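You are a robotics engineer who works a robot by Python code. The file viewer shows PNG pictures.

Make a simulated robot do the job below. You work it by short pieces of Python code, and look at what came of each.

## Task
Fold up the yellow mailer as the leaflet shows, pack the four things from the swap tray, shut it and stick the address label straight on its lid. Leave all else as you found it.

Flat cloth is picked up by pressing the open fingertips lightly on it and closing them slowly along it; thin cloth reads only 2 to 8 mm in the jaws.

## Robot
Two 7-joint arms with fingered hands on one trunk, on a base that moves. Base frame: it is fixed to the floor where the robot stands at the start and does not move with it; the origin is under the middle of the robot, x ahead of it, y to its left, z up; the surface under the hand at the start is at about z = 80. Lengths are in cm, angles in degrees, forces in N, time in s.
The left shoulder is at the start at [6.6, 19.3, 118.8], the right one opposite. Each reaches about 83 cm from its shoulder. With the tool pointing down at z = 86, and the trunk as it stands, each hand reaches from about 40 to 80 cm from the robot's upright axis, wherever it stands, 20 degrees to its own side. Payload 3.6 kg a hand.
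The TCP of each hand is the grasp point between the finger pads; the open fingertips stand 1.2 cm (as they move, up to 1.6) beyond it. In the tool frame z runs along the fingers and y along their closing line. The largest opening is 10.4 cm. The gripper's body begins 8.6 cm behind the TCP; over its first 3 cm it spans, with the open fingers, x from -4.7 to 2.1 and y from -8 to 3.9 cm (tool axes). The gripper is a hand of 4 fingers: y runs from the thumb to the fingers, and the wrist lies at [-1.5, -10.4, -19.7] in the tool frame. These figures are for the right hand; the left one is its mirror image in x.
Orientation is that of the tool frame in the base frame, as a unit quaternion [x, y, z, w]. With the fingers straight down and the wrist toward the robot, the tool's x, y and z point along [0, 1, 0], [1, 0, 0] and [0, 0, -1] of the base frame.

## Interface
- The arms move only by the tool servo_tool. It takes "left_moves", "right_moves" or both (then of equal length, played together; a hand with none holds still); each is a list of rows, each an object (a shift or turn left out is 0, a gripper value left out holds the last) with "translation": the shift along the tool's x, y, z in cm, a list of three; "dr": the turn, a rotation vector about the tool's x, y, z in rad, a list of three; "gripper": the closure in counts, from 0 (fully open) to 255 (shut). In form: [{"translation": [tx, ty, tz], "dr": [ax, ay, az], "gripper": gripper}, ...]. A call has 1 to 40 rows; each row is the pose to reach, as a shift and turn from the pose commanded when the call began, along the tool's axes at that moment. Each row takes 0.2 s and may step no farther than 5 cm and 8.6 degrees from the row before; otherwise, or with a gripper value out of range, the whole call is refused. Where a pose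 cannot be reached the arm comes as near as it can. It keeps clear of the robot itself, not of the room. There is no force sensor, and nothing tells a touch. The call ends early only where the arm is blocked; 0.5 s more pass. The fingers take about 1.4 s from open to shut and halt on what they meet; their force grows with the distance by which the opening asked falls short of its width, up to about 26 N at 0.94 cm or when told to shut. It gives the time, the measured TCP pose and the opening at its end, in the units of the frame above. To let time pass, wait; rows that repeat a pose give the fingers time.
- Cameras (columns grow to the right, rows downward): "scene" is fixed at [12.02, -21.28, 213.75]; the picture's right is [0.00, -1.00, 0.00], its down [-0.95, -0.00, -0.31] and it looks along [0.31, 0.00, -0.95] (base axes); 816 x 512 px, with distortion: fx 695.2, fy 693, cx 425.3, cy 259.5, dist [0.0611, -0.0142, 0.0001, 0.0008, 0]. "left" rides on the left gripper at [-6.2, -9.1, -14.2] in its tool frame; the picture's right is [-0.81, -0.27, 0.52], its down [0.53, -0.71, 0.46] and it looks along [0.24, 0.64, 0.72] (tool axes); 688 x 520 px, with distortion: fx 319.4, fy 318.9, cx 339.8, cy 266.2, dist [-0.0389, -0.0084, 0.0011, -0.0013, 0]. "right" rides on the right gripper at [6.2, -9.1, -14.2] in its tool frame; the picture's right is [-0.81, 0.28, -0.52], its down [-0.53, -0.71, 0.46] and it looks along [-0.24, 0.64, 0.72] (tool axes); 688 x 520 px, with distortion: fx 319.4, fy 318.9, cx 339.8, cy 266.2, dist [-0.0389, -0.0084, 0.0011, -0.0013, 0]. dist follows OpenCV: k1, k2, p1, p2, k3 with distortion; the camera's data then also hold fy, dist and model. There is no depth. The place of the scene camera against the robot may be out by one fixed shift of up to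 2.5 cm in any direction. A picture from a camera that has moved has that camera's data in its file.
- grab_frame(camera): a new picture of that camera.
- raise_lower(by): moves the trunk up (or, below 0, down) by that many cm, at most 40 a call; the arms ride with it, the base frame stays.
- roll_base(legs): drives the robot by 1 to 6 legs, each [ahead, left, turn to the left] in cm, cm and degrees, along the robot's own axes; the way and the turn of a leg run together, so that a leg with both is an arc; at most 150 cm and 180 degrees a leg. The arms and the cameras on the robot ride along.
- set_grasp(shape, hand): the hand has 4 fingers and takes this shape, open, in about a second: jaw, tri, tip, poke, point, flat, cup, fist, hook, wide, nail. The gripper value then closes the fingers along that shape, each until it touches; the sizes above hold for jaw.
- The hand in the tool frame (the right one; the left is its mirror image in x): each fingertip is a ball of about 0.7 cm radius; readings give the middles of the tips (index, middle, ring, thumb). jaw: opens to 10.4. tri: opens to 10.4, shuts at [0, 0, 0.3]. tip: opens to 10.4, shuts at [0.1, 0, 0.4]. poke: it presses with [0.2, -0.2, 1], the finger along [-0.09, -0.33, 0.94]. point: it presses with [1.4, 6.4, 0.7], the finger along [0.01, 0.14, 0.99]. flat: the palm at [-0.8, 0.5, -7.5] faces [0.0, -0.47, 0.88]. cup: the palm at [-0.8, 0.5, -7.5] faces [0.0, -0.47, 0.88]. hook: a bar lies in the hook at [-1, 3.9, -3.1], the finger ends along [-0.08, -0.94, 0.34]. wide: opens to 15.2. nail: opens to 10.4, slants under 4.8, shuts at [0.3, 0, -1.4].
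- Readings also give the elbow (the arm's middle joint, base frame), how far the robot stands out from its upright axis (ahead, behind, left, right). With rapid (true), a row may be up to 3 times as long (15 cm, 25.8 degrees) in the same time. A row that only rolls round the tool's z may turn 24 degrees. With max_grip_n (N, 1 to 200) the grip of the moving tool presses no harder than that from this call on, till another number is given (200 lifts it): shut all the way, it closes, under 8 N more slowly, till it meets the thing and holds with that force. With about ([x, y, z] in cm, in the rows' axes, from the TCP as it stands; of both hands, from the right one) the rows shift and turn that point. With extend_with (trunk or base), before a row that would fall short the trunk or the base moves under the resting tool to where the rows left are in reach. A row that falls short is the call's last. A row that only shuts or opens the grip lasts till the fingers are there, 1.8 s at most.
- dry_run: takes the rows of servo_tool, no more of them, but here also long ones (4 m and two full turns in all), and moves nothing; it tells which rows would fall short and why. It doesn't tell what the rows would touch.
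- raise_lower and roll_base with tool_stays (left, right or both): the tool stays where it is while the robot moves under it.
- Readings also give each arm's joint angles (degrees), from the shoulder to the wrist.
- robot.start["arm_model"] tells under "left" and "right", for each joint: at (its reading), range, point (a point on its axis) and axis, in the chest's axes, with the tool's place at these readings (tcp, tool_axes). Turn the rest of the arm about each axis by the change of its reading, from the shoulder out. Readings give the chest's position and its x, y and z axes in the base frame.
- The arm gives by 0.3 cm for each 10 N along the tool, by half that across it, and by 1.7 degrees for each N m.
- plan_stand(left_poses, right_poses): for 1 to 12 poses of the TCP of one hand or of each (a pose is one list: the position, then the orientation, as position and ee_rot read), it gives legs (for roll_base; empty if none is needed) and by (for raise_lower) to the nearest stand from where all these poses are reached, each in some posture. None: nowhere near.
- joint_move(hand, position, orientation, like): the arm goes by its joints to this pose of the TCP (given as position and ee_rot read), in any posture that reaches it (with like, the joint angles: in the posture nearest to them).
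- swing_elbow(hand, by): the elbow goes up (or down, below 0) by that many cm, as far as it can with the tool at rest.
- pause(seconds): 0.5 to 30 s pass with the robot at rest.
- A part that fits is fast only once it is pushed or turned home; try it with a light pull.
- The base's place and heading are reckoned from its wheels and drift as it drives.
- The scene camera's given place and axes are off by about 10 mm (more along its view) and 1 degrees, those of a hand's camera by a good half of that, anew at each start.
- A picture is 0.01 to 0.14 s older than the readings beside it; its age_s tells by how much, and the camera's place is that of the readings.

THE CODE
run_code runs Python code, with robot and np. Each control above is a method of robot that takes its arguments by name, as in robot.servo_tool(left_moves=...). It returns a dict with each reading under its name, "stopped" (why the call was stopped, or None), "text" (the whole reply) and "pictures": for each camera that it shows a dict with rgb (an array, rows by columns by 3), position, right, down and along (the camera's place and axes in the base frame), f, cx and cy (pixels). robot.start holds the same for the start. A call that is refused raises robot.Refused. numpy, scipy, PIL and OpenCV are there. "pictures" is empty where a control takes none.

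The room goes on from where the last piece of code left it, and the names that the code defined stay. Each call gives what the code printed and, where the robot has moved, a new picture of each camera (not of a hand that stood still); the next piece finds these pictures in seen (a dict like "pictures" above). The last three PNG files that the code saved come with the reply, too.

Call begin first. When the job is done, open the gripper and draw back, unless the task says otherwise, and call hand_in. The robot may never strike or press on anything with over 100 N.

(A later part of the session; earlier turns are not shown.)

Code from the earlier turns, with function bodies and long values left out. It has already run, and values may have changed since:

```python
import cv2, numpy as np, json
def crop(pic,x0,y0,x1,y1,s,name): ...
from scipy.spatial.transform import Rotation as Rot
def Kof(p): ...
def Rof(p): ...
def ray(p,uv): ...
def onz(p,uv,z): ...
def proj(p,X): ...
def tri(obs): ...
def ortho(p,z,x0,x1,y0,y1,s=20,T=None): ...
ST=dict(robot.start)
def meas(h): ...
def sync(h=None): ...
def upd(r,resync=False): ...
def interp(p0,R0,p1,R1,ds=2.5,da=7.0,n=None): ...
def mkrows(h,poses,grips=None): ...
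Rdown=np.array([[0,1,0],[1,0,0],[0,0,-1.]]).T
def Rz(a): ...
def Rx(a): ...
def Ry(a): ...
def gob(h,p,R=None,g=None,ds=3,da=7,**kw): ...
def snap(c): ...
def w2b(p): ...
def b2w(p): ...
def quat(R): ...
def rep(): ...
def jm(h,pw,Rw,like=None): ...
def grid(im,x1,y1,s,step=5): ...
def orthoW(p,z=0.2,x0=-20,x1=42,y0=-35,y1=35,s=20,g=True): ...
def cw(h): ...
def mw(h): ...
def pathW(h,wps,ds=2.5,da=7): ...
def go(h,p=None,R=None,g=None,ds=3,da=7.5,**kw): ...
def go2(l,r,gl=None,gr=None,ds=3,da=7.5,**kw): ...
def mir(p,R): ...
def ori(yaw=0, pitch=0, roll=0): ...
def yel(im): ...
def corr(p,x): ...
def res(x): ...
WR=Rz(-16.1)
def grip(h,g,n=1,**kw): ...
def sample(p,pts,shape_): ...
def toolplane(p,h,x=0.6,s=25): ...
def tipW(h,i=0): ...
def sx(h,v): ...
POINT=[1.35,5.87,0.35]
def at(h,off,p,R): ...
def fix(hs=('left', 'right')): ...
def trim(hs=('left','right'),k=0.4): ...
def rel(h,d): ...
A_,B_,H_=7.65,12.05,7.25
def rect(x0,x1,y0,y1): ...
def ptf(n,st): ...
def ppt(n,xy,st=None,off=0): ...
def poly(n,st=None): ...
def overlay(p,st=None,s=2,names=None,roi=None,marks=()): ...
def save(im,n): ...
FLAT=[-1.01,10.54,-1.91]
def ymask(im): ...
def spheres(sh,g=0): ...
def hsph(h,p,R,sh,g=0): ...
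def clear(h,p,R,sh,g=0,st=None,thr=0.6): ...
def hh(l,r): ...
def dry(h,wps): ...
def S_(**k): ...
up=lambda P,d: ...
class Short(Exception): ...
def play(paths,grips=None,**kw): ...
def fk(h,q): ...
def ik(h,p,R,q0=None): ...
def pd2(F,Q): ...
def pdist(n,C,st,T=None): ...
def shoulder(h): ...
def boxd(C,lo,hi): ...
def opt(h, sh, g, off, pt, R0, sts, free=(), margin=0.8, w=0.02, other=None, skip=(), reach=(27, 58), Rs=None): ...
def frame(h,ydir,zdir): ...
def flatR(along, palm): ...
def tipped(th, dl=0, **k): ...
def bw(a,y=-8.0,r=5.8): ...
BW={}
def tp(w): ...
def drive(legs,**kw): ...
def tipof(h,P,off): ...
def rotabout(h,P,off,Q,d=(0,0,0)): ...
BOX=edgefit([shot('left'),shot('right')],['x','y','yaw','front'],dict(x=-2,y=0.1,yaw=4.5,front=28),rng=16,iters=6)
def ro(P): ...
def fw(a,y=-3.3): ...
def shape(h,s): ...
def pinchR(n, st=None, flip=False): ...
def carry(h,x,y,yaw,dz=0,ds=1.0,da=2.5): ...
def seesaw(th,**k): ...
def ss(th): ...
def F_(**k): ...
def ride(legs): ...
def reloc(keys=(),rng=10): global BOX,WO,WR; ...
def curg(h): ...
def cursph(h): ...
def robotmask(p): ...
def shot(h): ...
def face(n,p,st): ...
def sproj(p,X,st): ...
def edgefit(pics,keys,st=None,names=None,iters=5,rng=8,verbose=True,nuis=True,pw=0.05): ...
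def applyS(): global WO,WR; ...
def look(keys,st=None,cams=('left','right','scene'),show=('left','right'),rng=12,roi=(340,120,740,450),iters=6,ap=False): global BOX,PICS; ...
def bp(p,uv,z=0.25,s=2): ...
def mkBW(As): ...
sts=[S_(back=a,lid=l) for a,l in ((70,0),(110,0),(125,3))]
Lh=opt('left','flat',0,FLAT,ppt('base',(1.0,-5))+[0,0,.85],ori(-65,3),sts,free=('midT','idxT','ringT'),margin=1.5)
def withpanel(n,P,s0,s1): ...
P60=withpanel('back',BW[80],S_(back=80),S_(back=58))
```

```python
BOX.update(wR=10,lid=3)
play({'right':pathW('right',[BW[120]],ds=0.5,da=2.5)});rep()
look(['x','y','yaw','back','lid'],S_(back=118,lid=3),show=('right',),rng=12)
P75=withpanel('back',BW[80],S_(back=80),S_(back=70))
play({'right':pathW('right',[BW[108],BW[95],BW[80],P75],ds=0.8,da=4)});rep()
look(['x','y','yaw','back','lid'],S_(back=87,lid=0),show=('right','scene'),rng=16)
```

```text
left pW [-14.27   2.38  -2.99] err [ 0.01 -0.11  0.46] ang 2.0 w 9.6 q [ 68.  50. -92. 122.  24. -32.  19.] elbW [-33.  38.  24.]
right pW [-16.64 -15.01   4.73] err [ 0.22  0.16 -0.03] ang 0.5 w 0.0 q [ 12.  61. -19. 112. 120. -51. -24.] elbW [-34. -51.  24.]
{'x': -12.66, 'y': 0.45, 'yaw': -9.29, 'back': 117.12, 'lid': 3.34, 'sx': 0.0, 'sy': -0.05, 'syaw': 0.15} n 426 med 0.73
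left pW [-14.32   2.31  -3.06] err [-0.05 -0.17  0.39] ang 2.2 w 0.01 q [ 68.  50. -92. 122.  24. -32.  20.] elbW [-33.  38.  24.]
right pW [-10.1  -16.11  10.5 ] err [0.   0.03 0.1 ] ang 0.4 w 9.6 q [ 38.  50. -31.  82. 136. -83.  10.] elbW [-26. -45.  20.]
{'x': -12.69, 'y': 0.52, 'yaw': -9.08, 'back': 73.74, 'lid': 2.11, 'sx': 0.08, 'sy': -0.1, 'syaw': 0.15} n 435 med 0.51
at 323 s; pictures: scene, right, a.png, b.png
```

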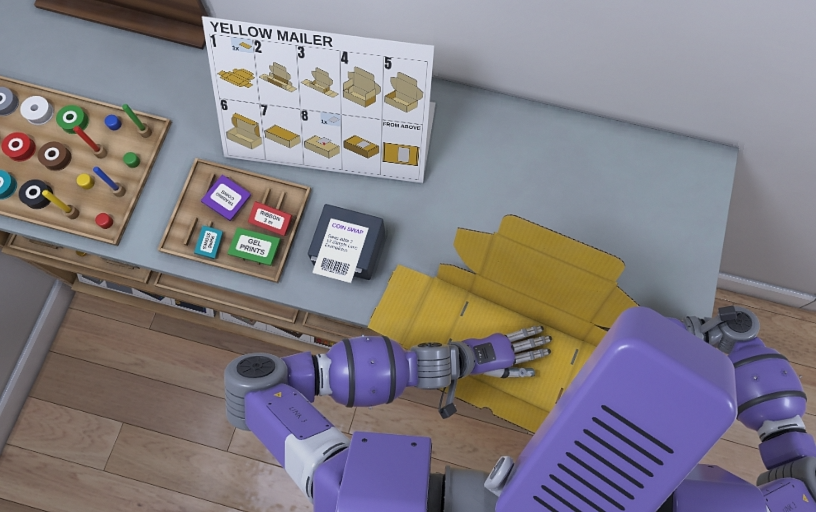

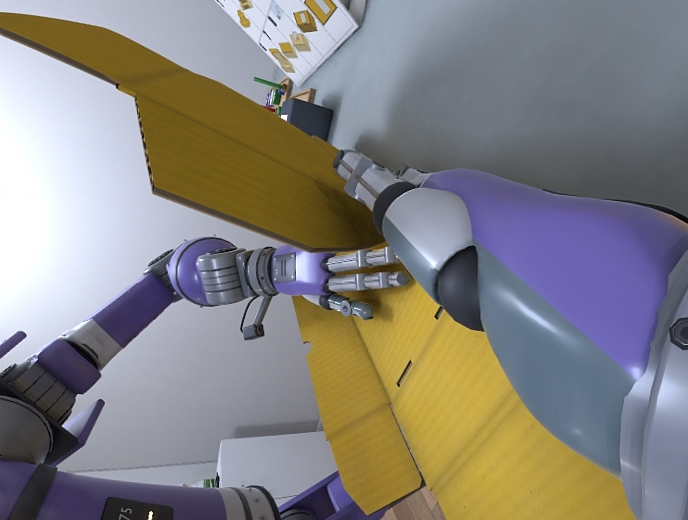

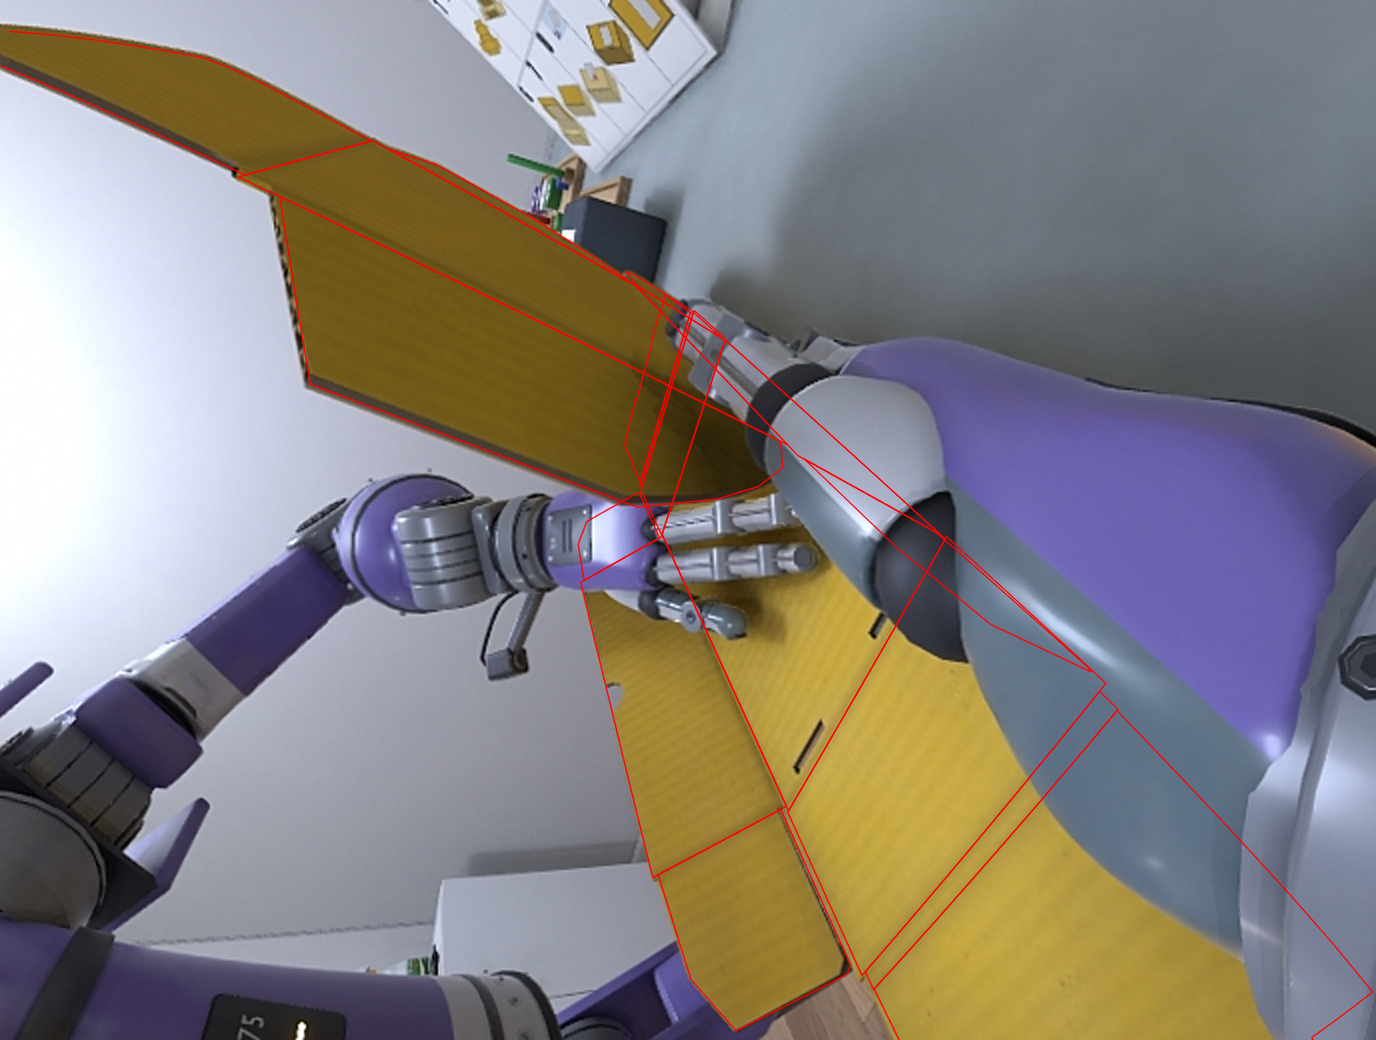

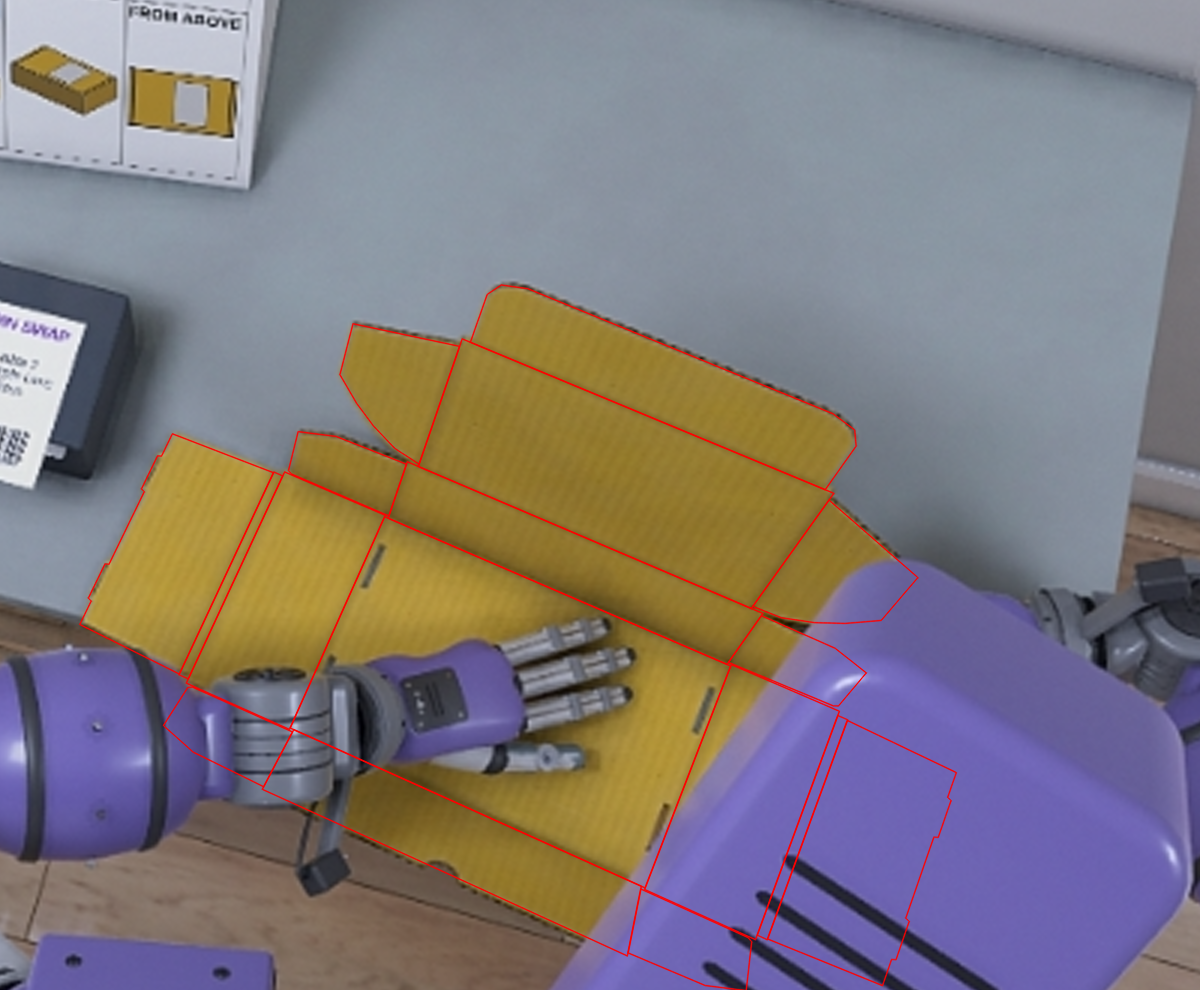

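```python
go('right',*withpanel('back',BW[80],S_(back=80),S_(back=60)),ds=0.8,da=4)
look(['x','y','yaw','back','lid'],show=())
sts=[S_(back=a,lid=l) for a,l in ((74,0),(120,3),(133,4))]
Lh=opt('left','flat',0,FLAT,ppt('base',(2.6,-6))+[0,0,.85],ori(-60,8),sts,free=('midT','idxT','ringT'),margin=1.3)
print(Lh[0],np.round(Rot.from_matrix(Lh[1]@Rdown.T).as_euler('ZXY',degrees=True)),ik('left',*Lh),[clear('left',*Lh,'flat',0,s,thr=1.5) for s in sts[::2]])
mkBW([134]);print(dry('right',[BW[80],BW[108],BW[120],BW[128],BW[134]]))
```

```text
{'x': -12.73, 'y': 0.42, 'yaw': -8.86, 'back': 74.34, 'lid': 1.49, 'sx': 0.17, 'sy': -0.06, 'syaw': -0.03} n 420 med 0.48
[-16.16   2.38  -3.6 ] [-62.   5. -15.] (array([ 65.,  53., -92., 121.,  22., -21.,  16.]), 0.0, array([-36.,  39.,  24.])) [['base:idxT -0.1', 'front:flange 0.9', 'efL:flange 1.5', 'table:idxT 0.2'], ['base:idxT -0.1', 'front:flange 0.9', 'back:ring 1.1', 'lid:wrist 0.7', 'tuck:wrist 0.8', 'efL:flange 1.5', 'wL:wrist 0.7', 'table:idxT 0.2']]
134 [-17.78 -15.11   2.36] (array([  0.,  51.,  -6., 117., 104., -53., -30.]), 0.0) ['back:ringT 0.1', 'lid:idxT 0.1', 'ebR:palm 0.5', 'wR:thbT 0.5']
['every row is in reach']
at 324 s; pictures: scene, right
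```

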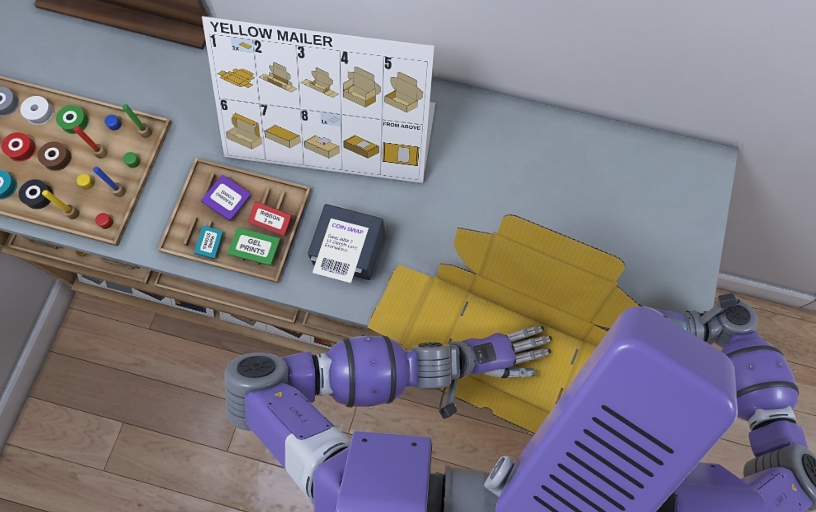

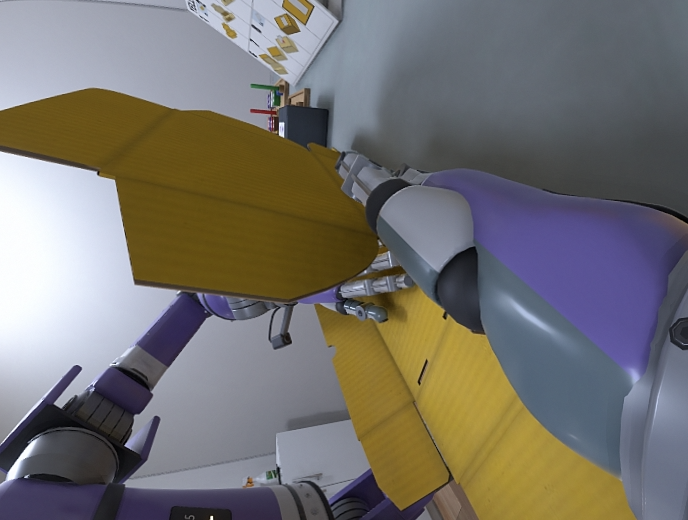

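```python
def pressflat(h,P,d):
    wr=sx(h,[-1.5,-10.4,-19.7]);w=P[0]+P[1]@wr;t=tipof(h,P,FLAT)-w;ax=np.cross([0,0,1],t);Lh_=np.linalg.norm(ax)
    Q=Rot.from_rotvec(ax/Lh_*(0.7*d/Lh_)).as_matrix();return Q@(P[0]-w)+w-[0,0,0.3*d],Q@P[1]
go('left',*up(cw('left'),[0,0,2.0]),ds=0.6);trim('left',0.6)
go('left',*up(Lh,[0,0,0.8]),ds=1);trim('left')
go('left',*pressflat('left',Lh,1.2),ds=0.4,da=1);rep();print(ST['left_fingertips'],tipW('left',1))
play({'right':pathW('right',[BW[80],BW[95],BW[108],BW[120],BW[128],BW[134]],ds=0.7,da=3.5)});rep()
look(['x','y','yaw','back','lid'],S_(back=130,lid=4),show=('right',),rng=14)
play({'right':pathW('right',[BW[120],BW[108],BW[95],BW[80],P75],ds=0.8,da=4)});rep()
look(['x','y','yaw','back','lid'],S_(back=85,lid=2),show=('right','scene'),rng=16)
```

```text
left pW [-16.54   2.83  -4.14] err [-0.1  -0.04  0.33] ang 1.3 w 0.01 q [ 65.  54. -93. 121.  23. -21.  15.] elbW [-36.  39.  24.]
right pW [ -8.24 -16.27  10.66] err [ 0.07  0.16 -0.01] ang 0.3 w 9.6 q [ 42.  47. -33.  74. 139. -89.  16.] elbW [-25. -43.  19.]
[[-1.06, 9.87, -2.73], [1.16, 10.86, -2.24], [3.31, 9.84, -2.41], [-4.05, 5.57, -4.71]] [-11.2   -5.64   0.75]
left pW [-16.42   2.76  -3.89] err [ 0.02 -0.11  0.58] ang 1.9 w 0.01 q [ 65.  54. -93. 120.  23. -20.  15.] elbW [-36.  40.  25.]
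right pW [-17.44 -15.15   2.54] err [ 0.34 -0.04  0.18] ang 0.4 w 0.0 q [  4.  61. -16. 116. 114. -42. -35.] elbW [-35. -51.  25.]
{'x': -12.69, 'y': 0.53, 'yaw': -9.49, 'back': 130.38, 'lid': 3.84, 'sx': -0.1, 'sy': 0.14, 'syaw': 0.42} n 418 med 0.73
left pW [-16.44   2.76  -3.93] err [ 0.   -0.12  0.54] ang 1.7 w 9.6 q [ 65.  54. -93. 120.  23. -20.  15.] elbW [-36.  40.  24.]
right pW [-10.01 -16.04  10.5 ] err [0.1  0.11 0.1 ] ang 0.2 w 0.0 q [ 39.  50. -32.  82. 137. -83.   9.] elbW [-26. -45.  20.]
{'x': -12.91, 'y': 0.79, 'yaw': -9.18, 'back': 88.86, 'lid': 3.21, 'sx': -0.03, 'sy': -0.19, 'syaw': -0.07} n 416 med 0.52
at 337 s; pictures: scene, right, left, a.png, b.png
```

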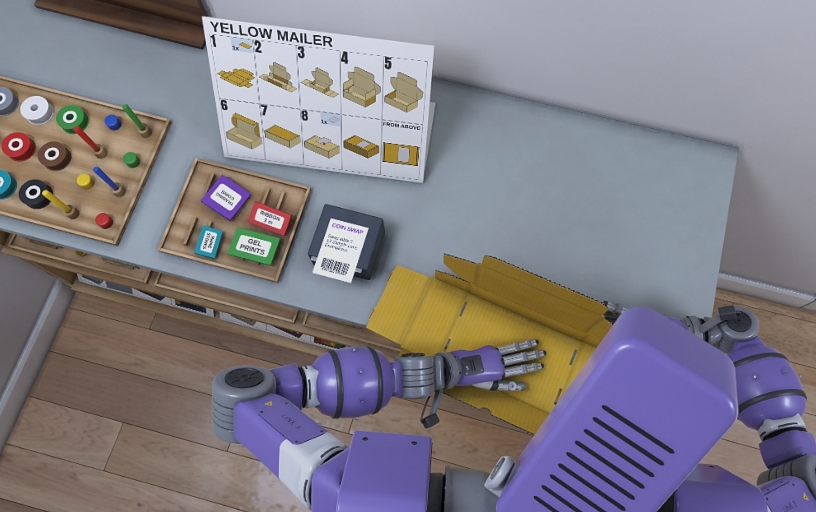

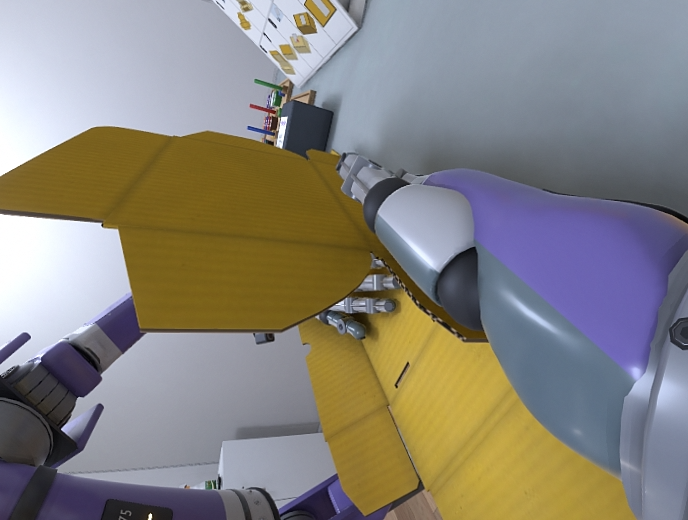

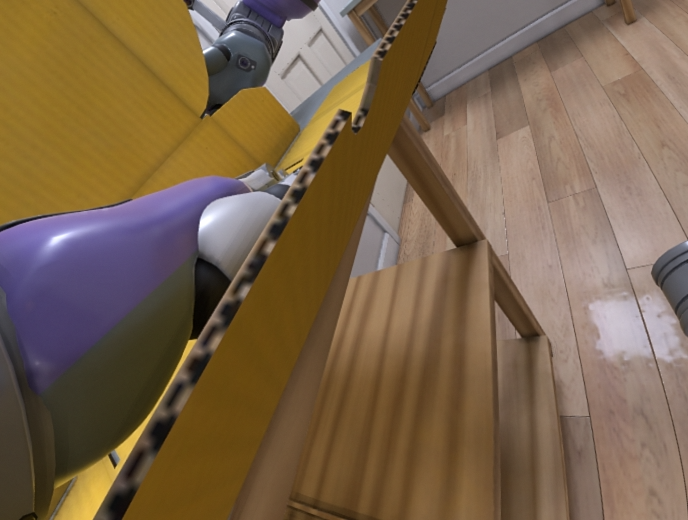

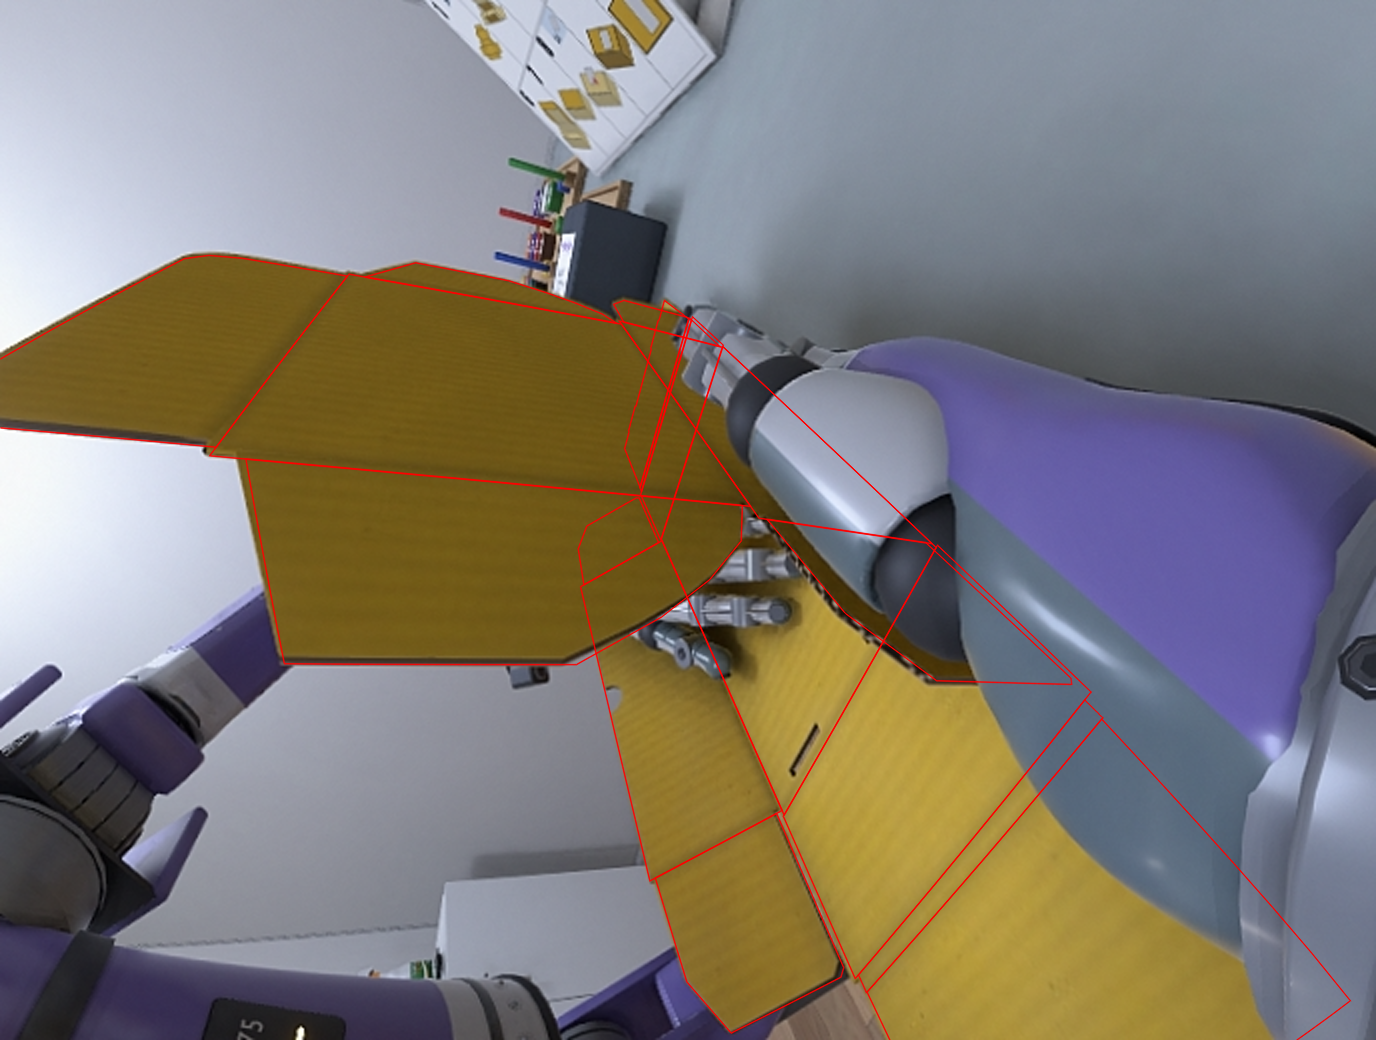

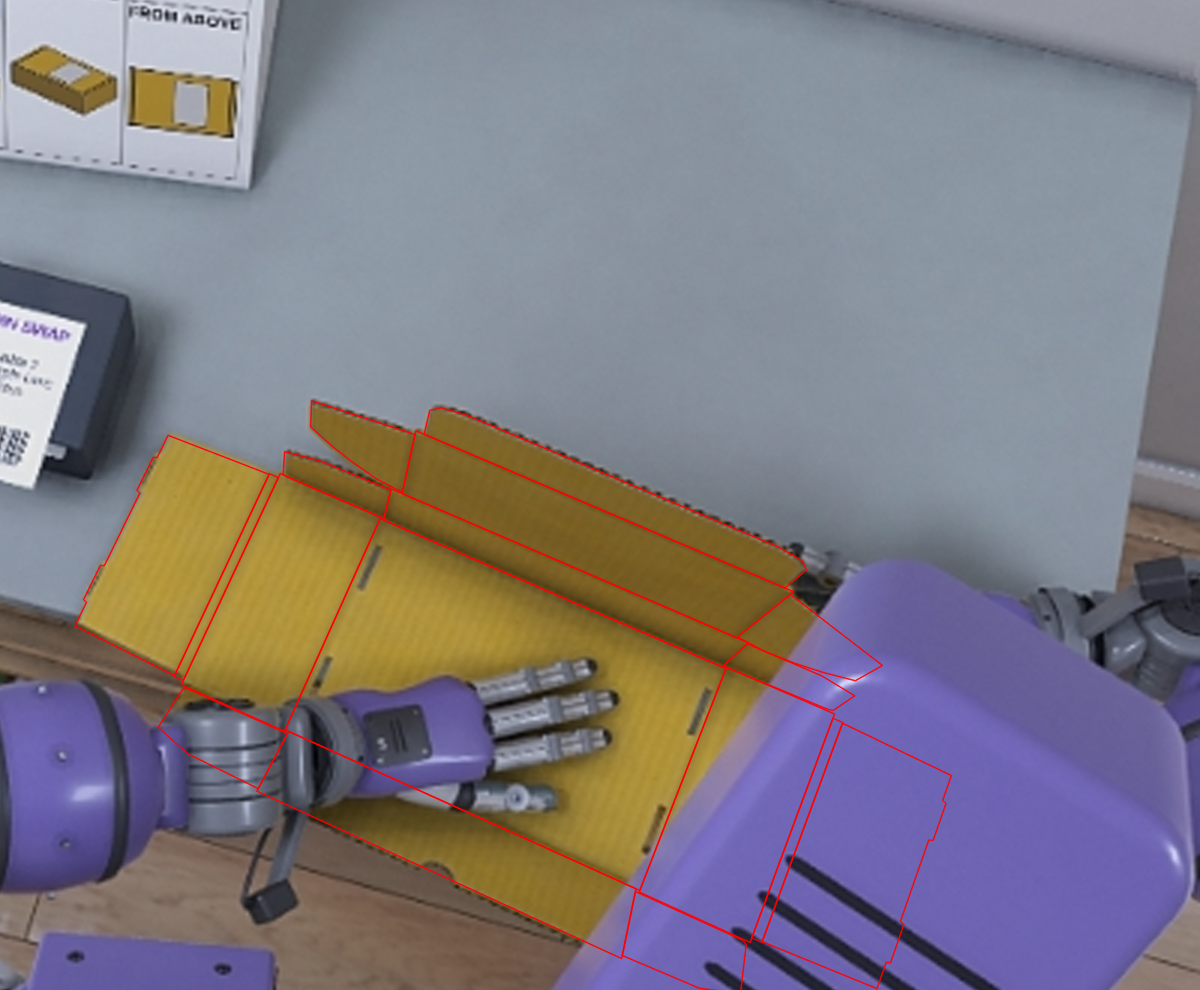

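```python
def safe(h,wps,sh=None,g=None,st=None,thr=0.5,ds=2.5,da=7,run=True,**kw):
    sh0,g0=curg(h);sh=sh or sh0;gg=g0 if g is None else g
    pth=pathW(h,wps,ds,da);bad=[]
    o='left' if h=='right' else 'right';n2,C2,r2=cursph(o)
    for i,(p,R) in enumerate(pathW(h,wps,1.0,4)):
        P=(b2w(p),WR.T@R);c=clear(h,*P,sh,gg,st,thr=thr)
        n1,C1,r1=hsph(h,*P,sh,gg);d=(np.linalg.norm(C1[:,None]-C2[None],axis=2)-r1[:,None]-r2[None]).min()
        if d<1: c.append(f'HANDS {d:.1f}')
        if c: bad.append((i,c))
    if bad: print('UNSAFE',h,bad[:3],'...',bad[-1]);raise Short()
    t=robot.dry_run(**{h+'_moves':mkrows(h,pth[:40])})['text'].split('\n')
    if 'every row' not in t[0]: print('DRY',h,[l for l in t if 'fingertips at' not in l]);raise Short()
    if run: play({h:pth},{h:g} if g is not None else None,**kw);trim(h)
P=cw('right')
safe('right',[up(P,[1.5,-1,0.5]),up(P,[1,-9,2]),up(P,[-1,-14,8])],thr=0.2)
safe('right',[([-12,-29,20],ori(55,5))])
go('left',*up(cw('left'),[0,0,2.5]),ds=0.7);trim('left',0.6)
safe('left',[up(cw('left'),[-1,4,7]),([-18,16,15],ori(-55,0))])
shape('left','jaw');shape('right','jaw')
drive([[0,0,-10],[-12,4,0]],tool_stays='both')
safe('right',[([-16,-20,16],ori(45,-5))])
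look(['x','y','yaw','back','lid','front','wR','wL'],show=('left','right'),ap=True);rep()
```

```text
[1.04, -34.45, -7.8] None chestW [-42.69  -5.38  41.23]
UNSAFE right [(10, ['wR:ring 0.0'])] ... (10, ['wR:ring 0.0'])
Traceback (most recent call last):
  File "code57", line 22, in <module>
    safe('right',[([-16,-20,16],ori(45,-5))])
    ~~~~^^^^^^^^^^^^^^^^^^^^^^^^^^^^^^^^^^^^^
  File "code57", line 11, in safe
    if bad: print('UNSAFE',h,bad[:3],'...',bad[-1]);raise Short()
                                                    ^^^^^^^^^^^^^
Short
at 351 s; pictures: scene, right, left
```

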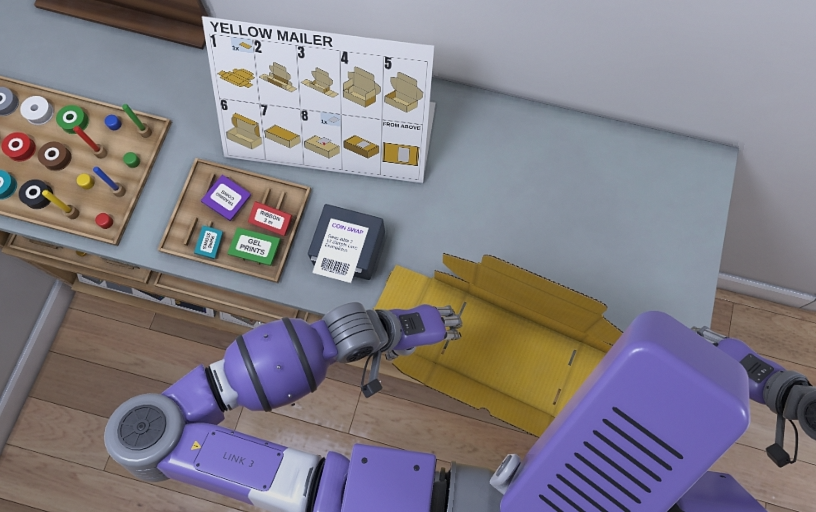

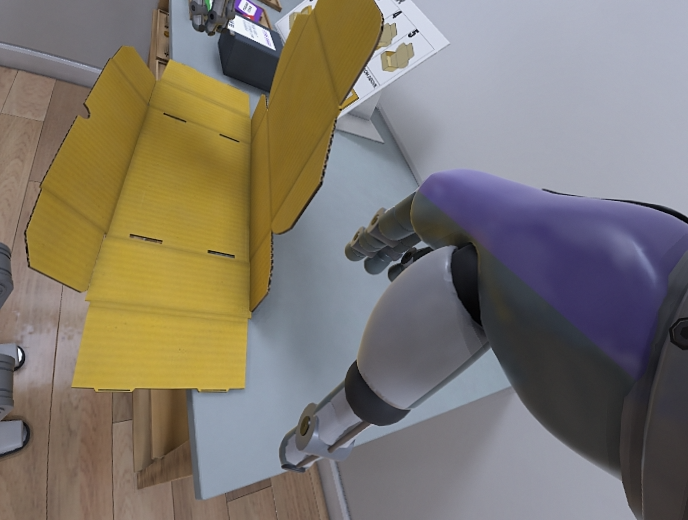

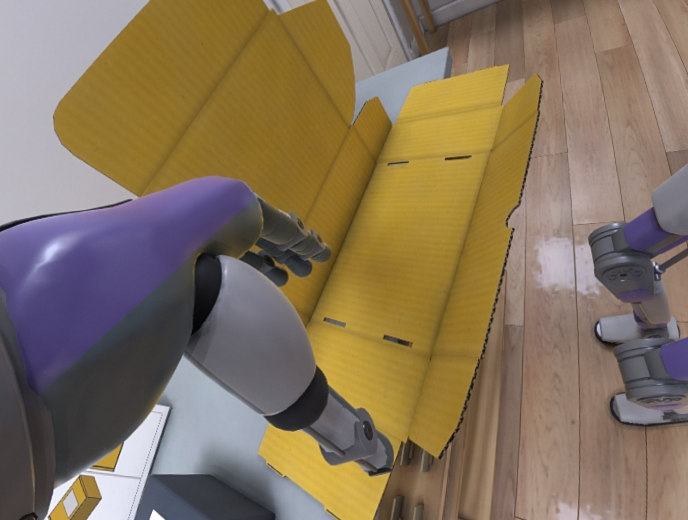

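```python
def drive(legs,**kw):
    r=upd(robot.roll_base(legs=legs,**kw),True)
    extra=[l for l in r['text'].split('\n') if not l.startswith(('time','left_','right_','trunk t','robot x','stands','chest')) and 'joints allow' not in l]
    hd=np.array(ST['chest axes'][0])@WR
    print(extra,'chestW',b2w(ST['chest position']),'heading',round(np.degrees(np.arctan2(hd[1],hd[0])),1))
drive([[-12,5,0],[0,0,-8]],tool_stays='both')
look(['x','y','yaw','back','lid','front','wR','wL'],show=('left','right'),ap=True);rep()
```

```text
[] chestW [-55.57  -2.61  41.27] heading -0.9
{'x': -12.9, 'y': 0.56, 'yaw': -9.82, 'back': 89.96, 'lid': 1.56, 'front': 43.33, 'wR': 9.18, 'wL': 0.22, 'sx': 0.04, 'sy': 0.43, 'syaw': 0.62} n 840 med 0.61
left pW [-18.36  16.11  15.12] err [0. 0. 0.] ang 0.0 w 9.57 q [104.  76. -89. 127.  84. -46.  -4.] elbW [-44.  46.  39.]
right pW [-11.86 -28.73  19.87] err [0. 0. 0.] ang 0.0 w 9.57 q [-17. 116.  25. 107. 137. -33. -50.] elbW [-43. -50.  50.]
at 359 s; pictures: scene, right, a.png, b.png
```

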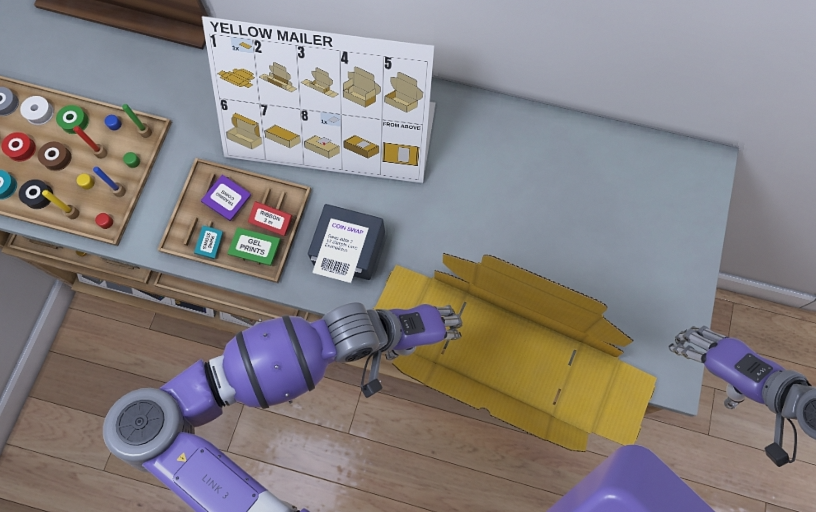

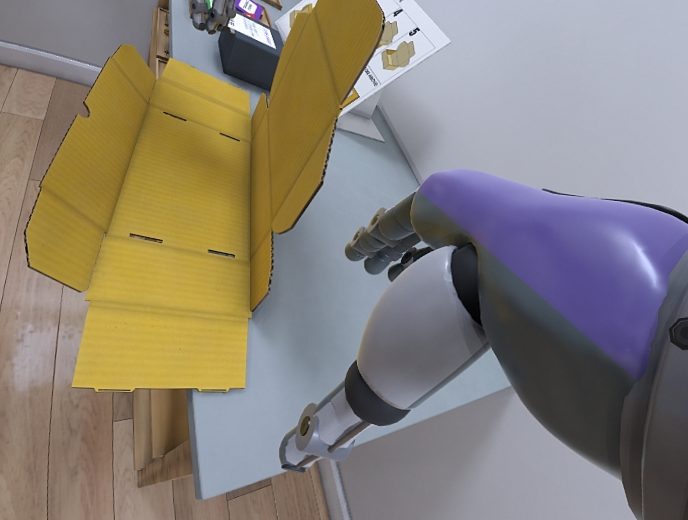

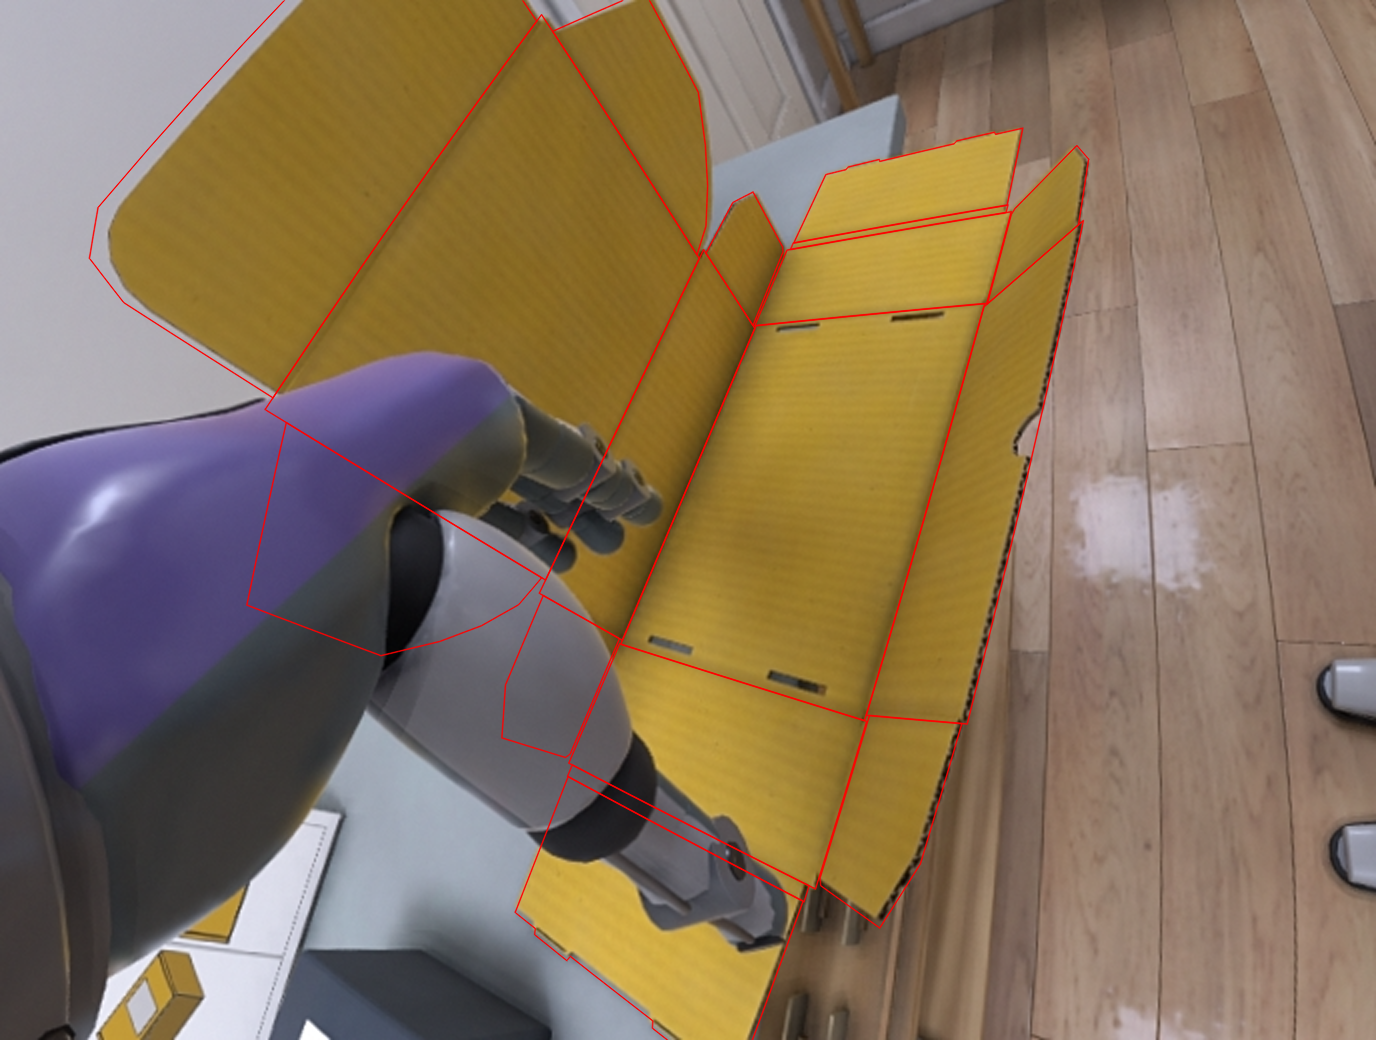

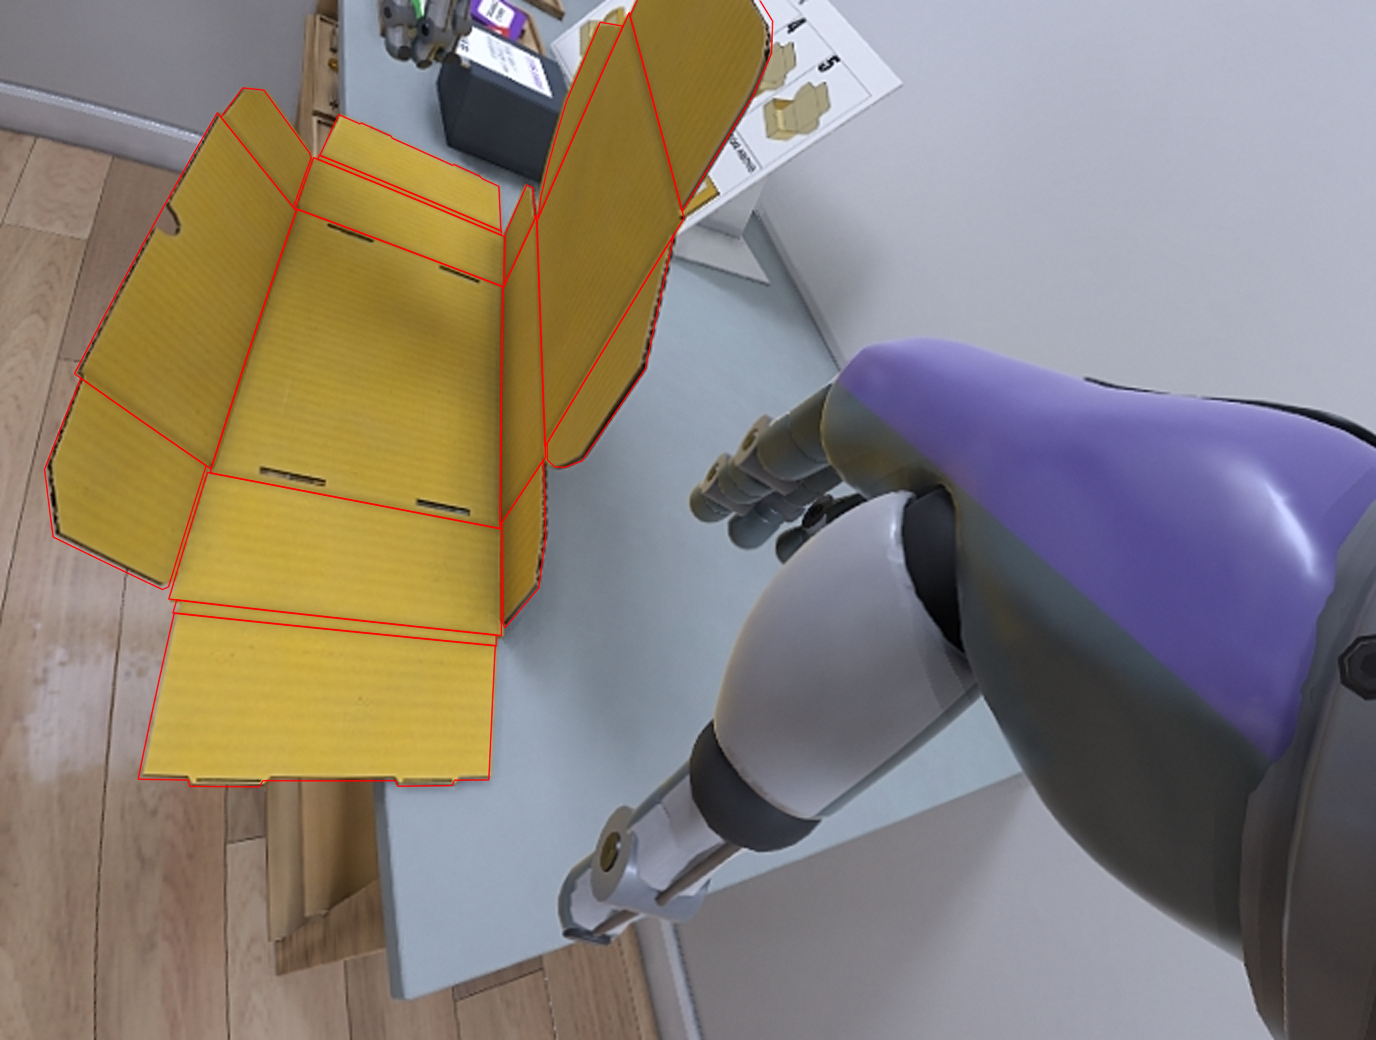

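```python
def bo(yaw=0,pitch=0,roll=0): return Rz(BOX['yaw'])@ori(yaw,pitch,roll)
def B(x,y,z): return Rz(BOX['yaw'])@np.array([x,y,z],float)+[BOX['x'],BOX['y'],0]
Lh=(B(0.6,1.5,1.3),bo(-86,0,0))
Lh=(Lh[0],Rz(BOX['yaw'])@Ry(-3)@Rz(-BOX['yaw'])@Lh[1])
for a in (43,125,132): print(a,clear('left',*Lh,'jaw',0,S_(front=a),thr=1.5))
print(ik('left',*Lh))
shape('right','point')
FW={}
for a in (30,43,60,80,100,115,128):
    st=S_(front=a);pt=ppt('front',(-A_-5.9,-2.6),st,off=-0.95)
    FW[a]=P=opt('right','point',0,POINT,pt,bo(42,np.interp(a,[40,90,130],[66,52,38])),[S_(front=max(a,43))],free=('idxT',),margin=0.6,other=hsph('left',*Lh,'jaw',0))
    print(a,P[0],ik('right',*P),clear('right',*P,'point',0,S_(front=max(a,43))),hh((*Lh,'jaw',0),(*P,'point',0)))
A0=up(FW[30],[-2,-2,0]);A1=up(A0,[0,-8,9])
safe('right',[([-24,-27,18],ori(45,25)),A1,A0],run=False)
print(dry('right',[([-24,-27,18],ori(45,25)),A1,A0]+list(FW.values())))
```

```text
43 ['base:idxT -0.0', 'table:idxT 0.3']
125 ['base:idxT -0.0', 'table:idxT 0.3']
132 ['base:idxT -0.0', 'front:thb 1.4', 'table:idxT 0.3']
(array([ 88.,  38., -87.,  88.,  99., -50., -58.]), 0.0, array([-30.,  33.,  29.]))
30 [-27.89  -2.2   -2.94] (array([-63., 144.,  14., 130., 110.,  76., -41.]), 17.76, array([-28., -40.,  38.])) [] idx-idxT 12.0
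43 [-27.04  -2.15  -1.88] (array([ 14.,  29., -58.,  90.,  40.,  54., -32.]), 0.0, array([-58., -35.,  12.])) ['front:idxT 0.1'] idx-idxT 11.2
60 [-26.52  -2.76  -0.15] (array([-63., 144.,  16., 131., 114.,  76., -42.]), 14.22, array([-28., -40.,  39.])) ['front:idxT 0.1'] idx-idxT 9.8
80 [-25.23  -3.2    1.19] (array([-63., 144.,  18., 132., 120.,  76., -43.]), 12.04, array([-28., -40.,  39.])) ['front:idxT 0.1'] idx-idxT 7.9
100 [-23.65  -3.8    1.99] (array([-63., 144.,  21., 133., 127.,  73., -45.]), 9.65, array([-28., -40.,  39.])) ['front:idxT 0.1'] idx-idxT 5.9
115 [-22.36  -4.31   2.17] (array([-63., 144.,  24., 132., 131.,  70., -46.]), 7.79, array([-28., -40.,  39.])) ['front:idxT 0.1'] idx-idxT 4.3
128 [-21.29  -4.69   1.99] (array([-63., 144.,  25., 130., 134.,  66., -47.]), 6.5, array([-28., -39.,  39.])) ['front:idxT 0.1'] idx-idxT 3.2
DRY right ["right hand would fall short: row 17 (row 17: the arm would meet the robot's body; short by 2.2 cm and 0.0 degrees; another posture of the arm reaches the last pose; with extend_with the robot looks for a place from which the rows are in reach)"]
Traceback (most recent call last):
  File "code59", line 15, in <module>
    safe('right',[([-24,-27,18],ori(45,25)),A1,A0],run=False)
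    ~~~~^^^^^^^^^^^^^^^^^^^^^^^^^^^^^^^^^^^^^^^^^^^^^^^^^^^^^
  File "code57", line 13, in safe
    if 'every row' not in t[0]: print('DRY',h,[l for l in t if 'fingertips at' not in l]);raise Short()
                                                                                          ^^^^^^^^^^^^^
Short
at 366 s; pictures: scene, right
```

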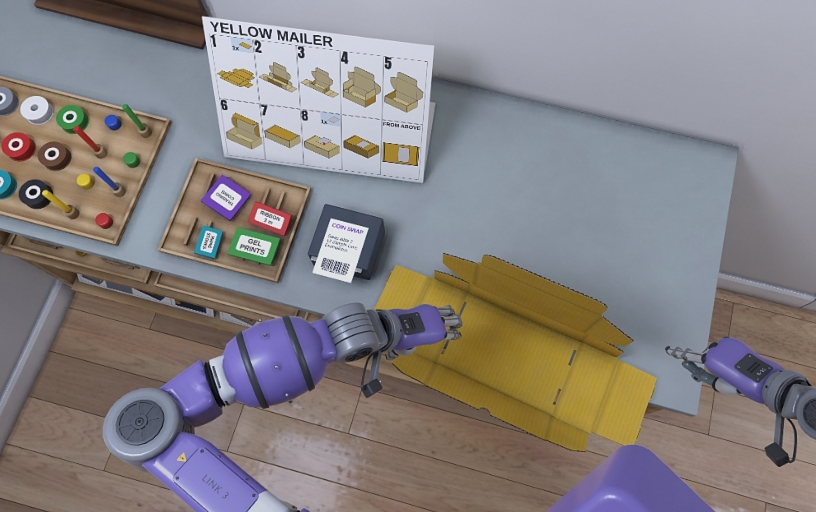

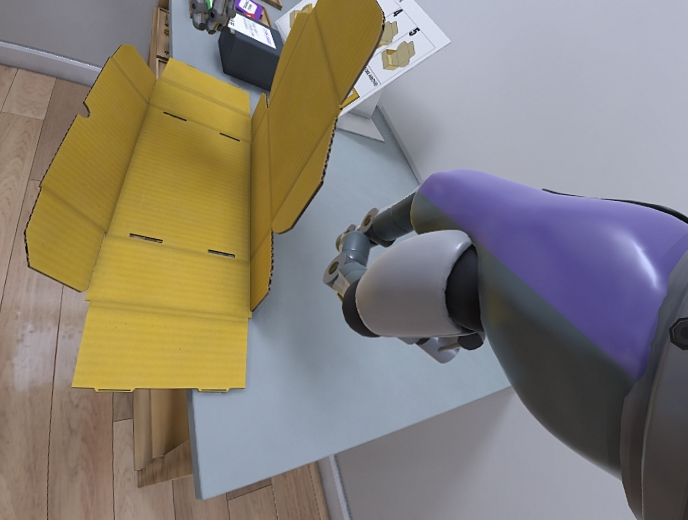

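```python
drive([[-9,0,0]])
safe('right',[([-24,-38,24],ori(50,5))])
upd(robot.swing_elbow(hand='right',by=-15));sync('right');rep()
q=ik('right',*cw('right'),q0=[100,70,-88,120,85,-46,-4]);print(q)
if ST['right_joint angles'][0]<20: jm('right',*cw('right'),like=q[0])
safe('right',[([-22,-24,16],ori(45,-5))])
safe('left',[([-20,17,15],ori(-50,-5))])
look(['x','y','yaw','back','lid','front'],show=(),ap=True);rep()
```

```text
[] chestW [-64.49  -2.66  41.32] heading -0.2
left pW [-27.37  16.19  15.04] err [ 0.09  0.06 -0.12] ang 0.1 w 9.57 q [105.  77. -88. 128.  85. -48.  -4.] elbW [-52.  46.  38.]
right pW [-23.98 -38.06  23.84] err [0. 0. 0.] ang 0.0 w 0.0 q [  9.  93.  20. 104. 120. -58. -42.] elbW [-59. -53.  41.]
(array([110.,  89., -78., 104., 117., -62., -40.]), 0.0, array([-59., -53.,  40.]))
{'x': -13.17, 'y': 0.91, 'yaw': -9.18, 'back': 89.19, 'lid': 2.46, 'front': 44.46, 'sx': 0.25, 'sy': -0.05, 'syaw': -0.0} n 716 med 0.85
left pW [-19.96  16.82  15.03] err [-0.12 -0.08  0.02] ang 0.2 w 9.57 q [107.  65. -86. 111.  88. -56.  -4.] elbW [-46.  43.  37.]
right pW [-21.78 -24.11  15.8 ] err [ 0.03 -0.02 -0.17] ang 0.4 w 0.0 q [-17. 129.  22. 116. 110. -23.  -5.] elbW [-46. -46.  52.]
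at 383 s; pictures: scene, right, left
```

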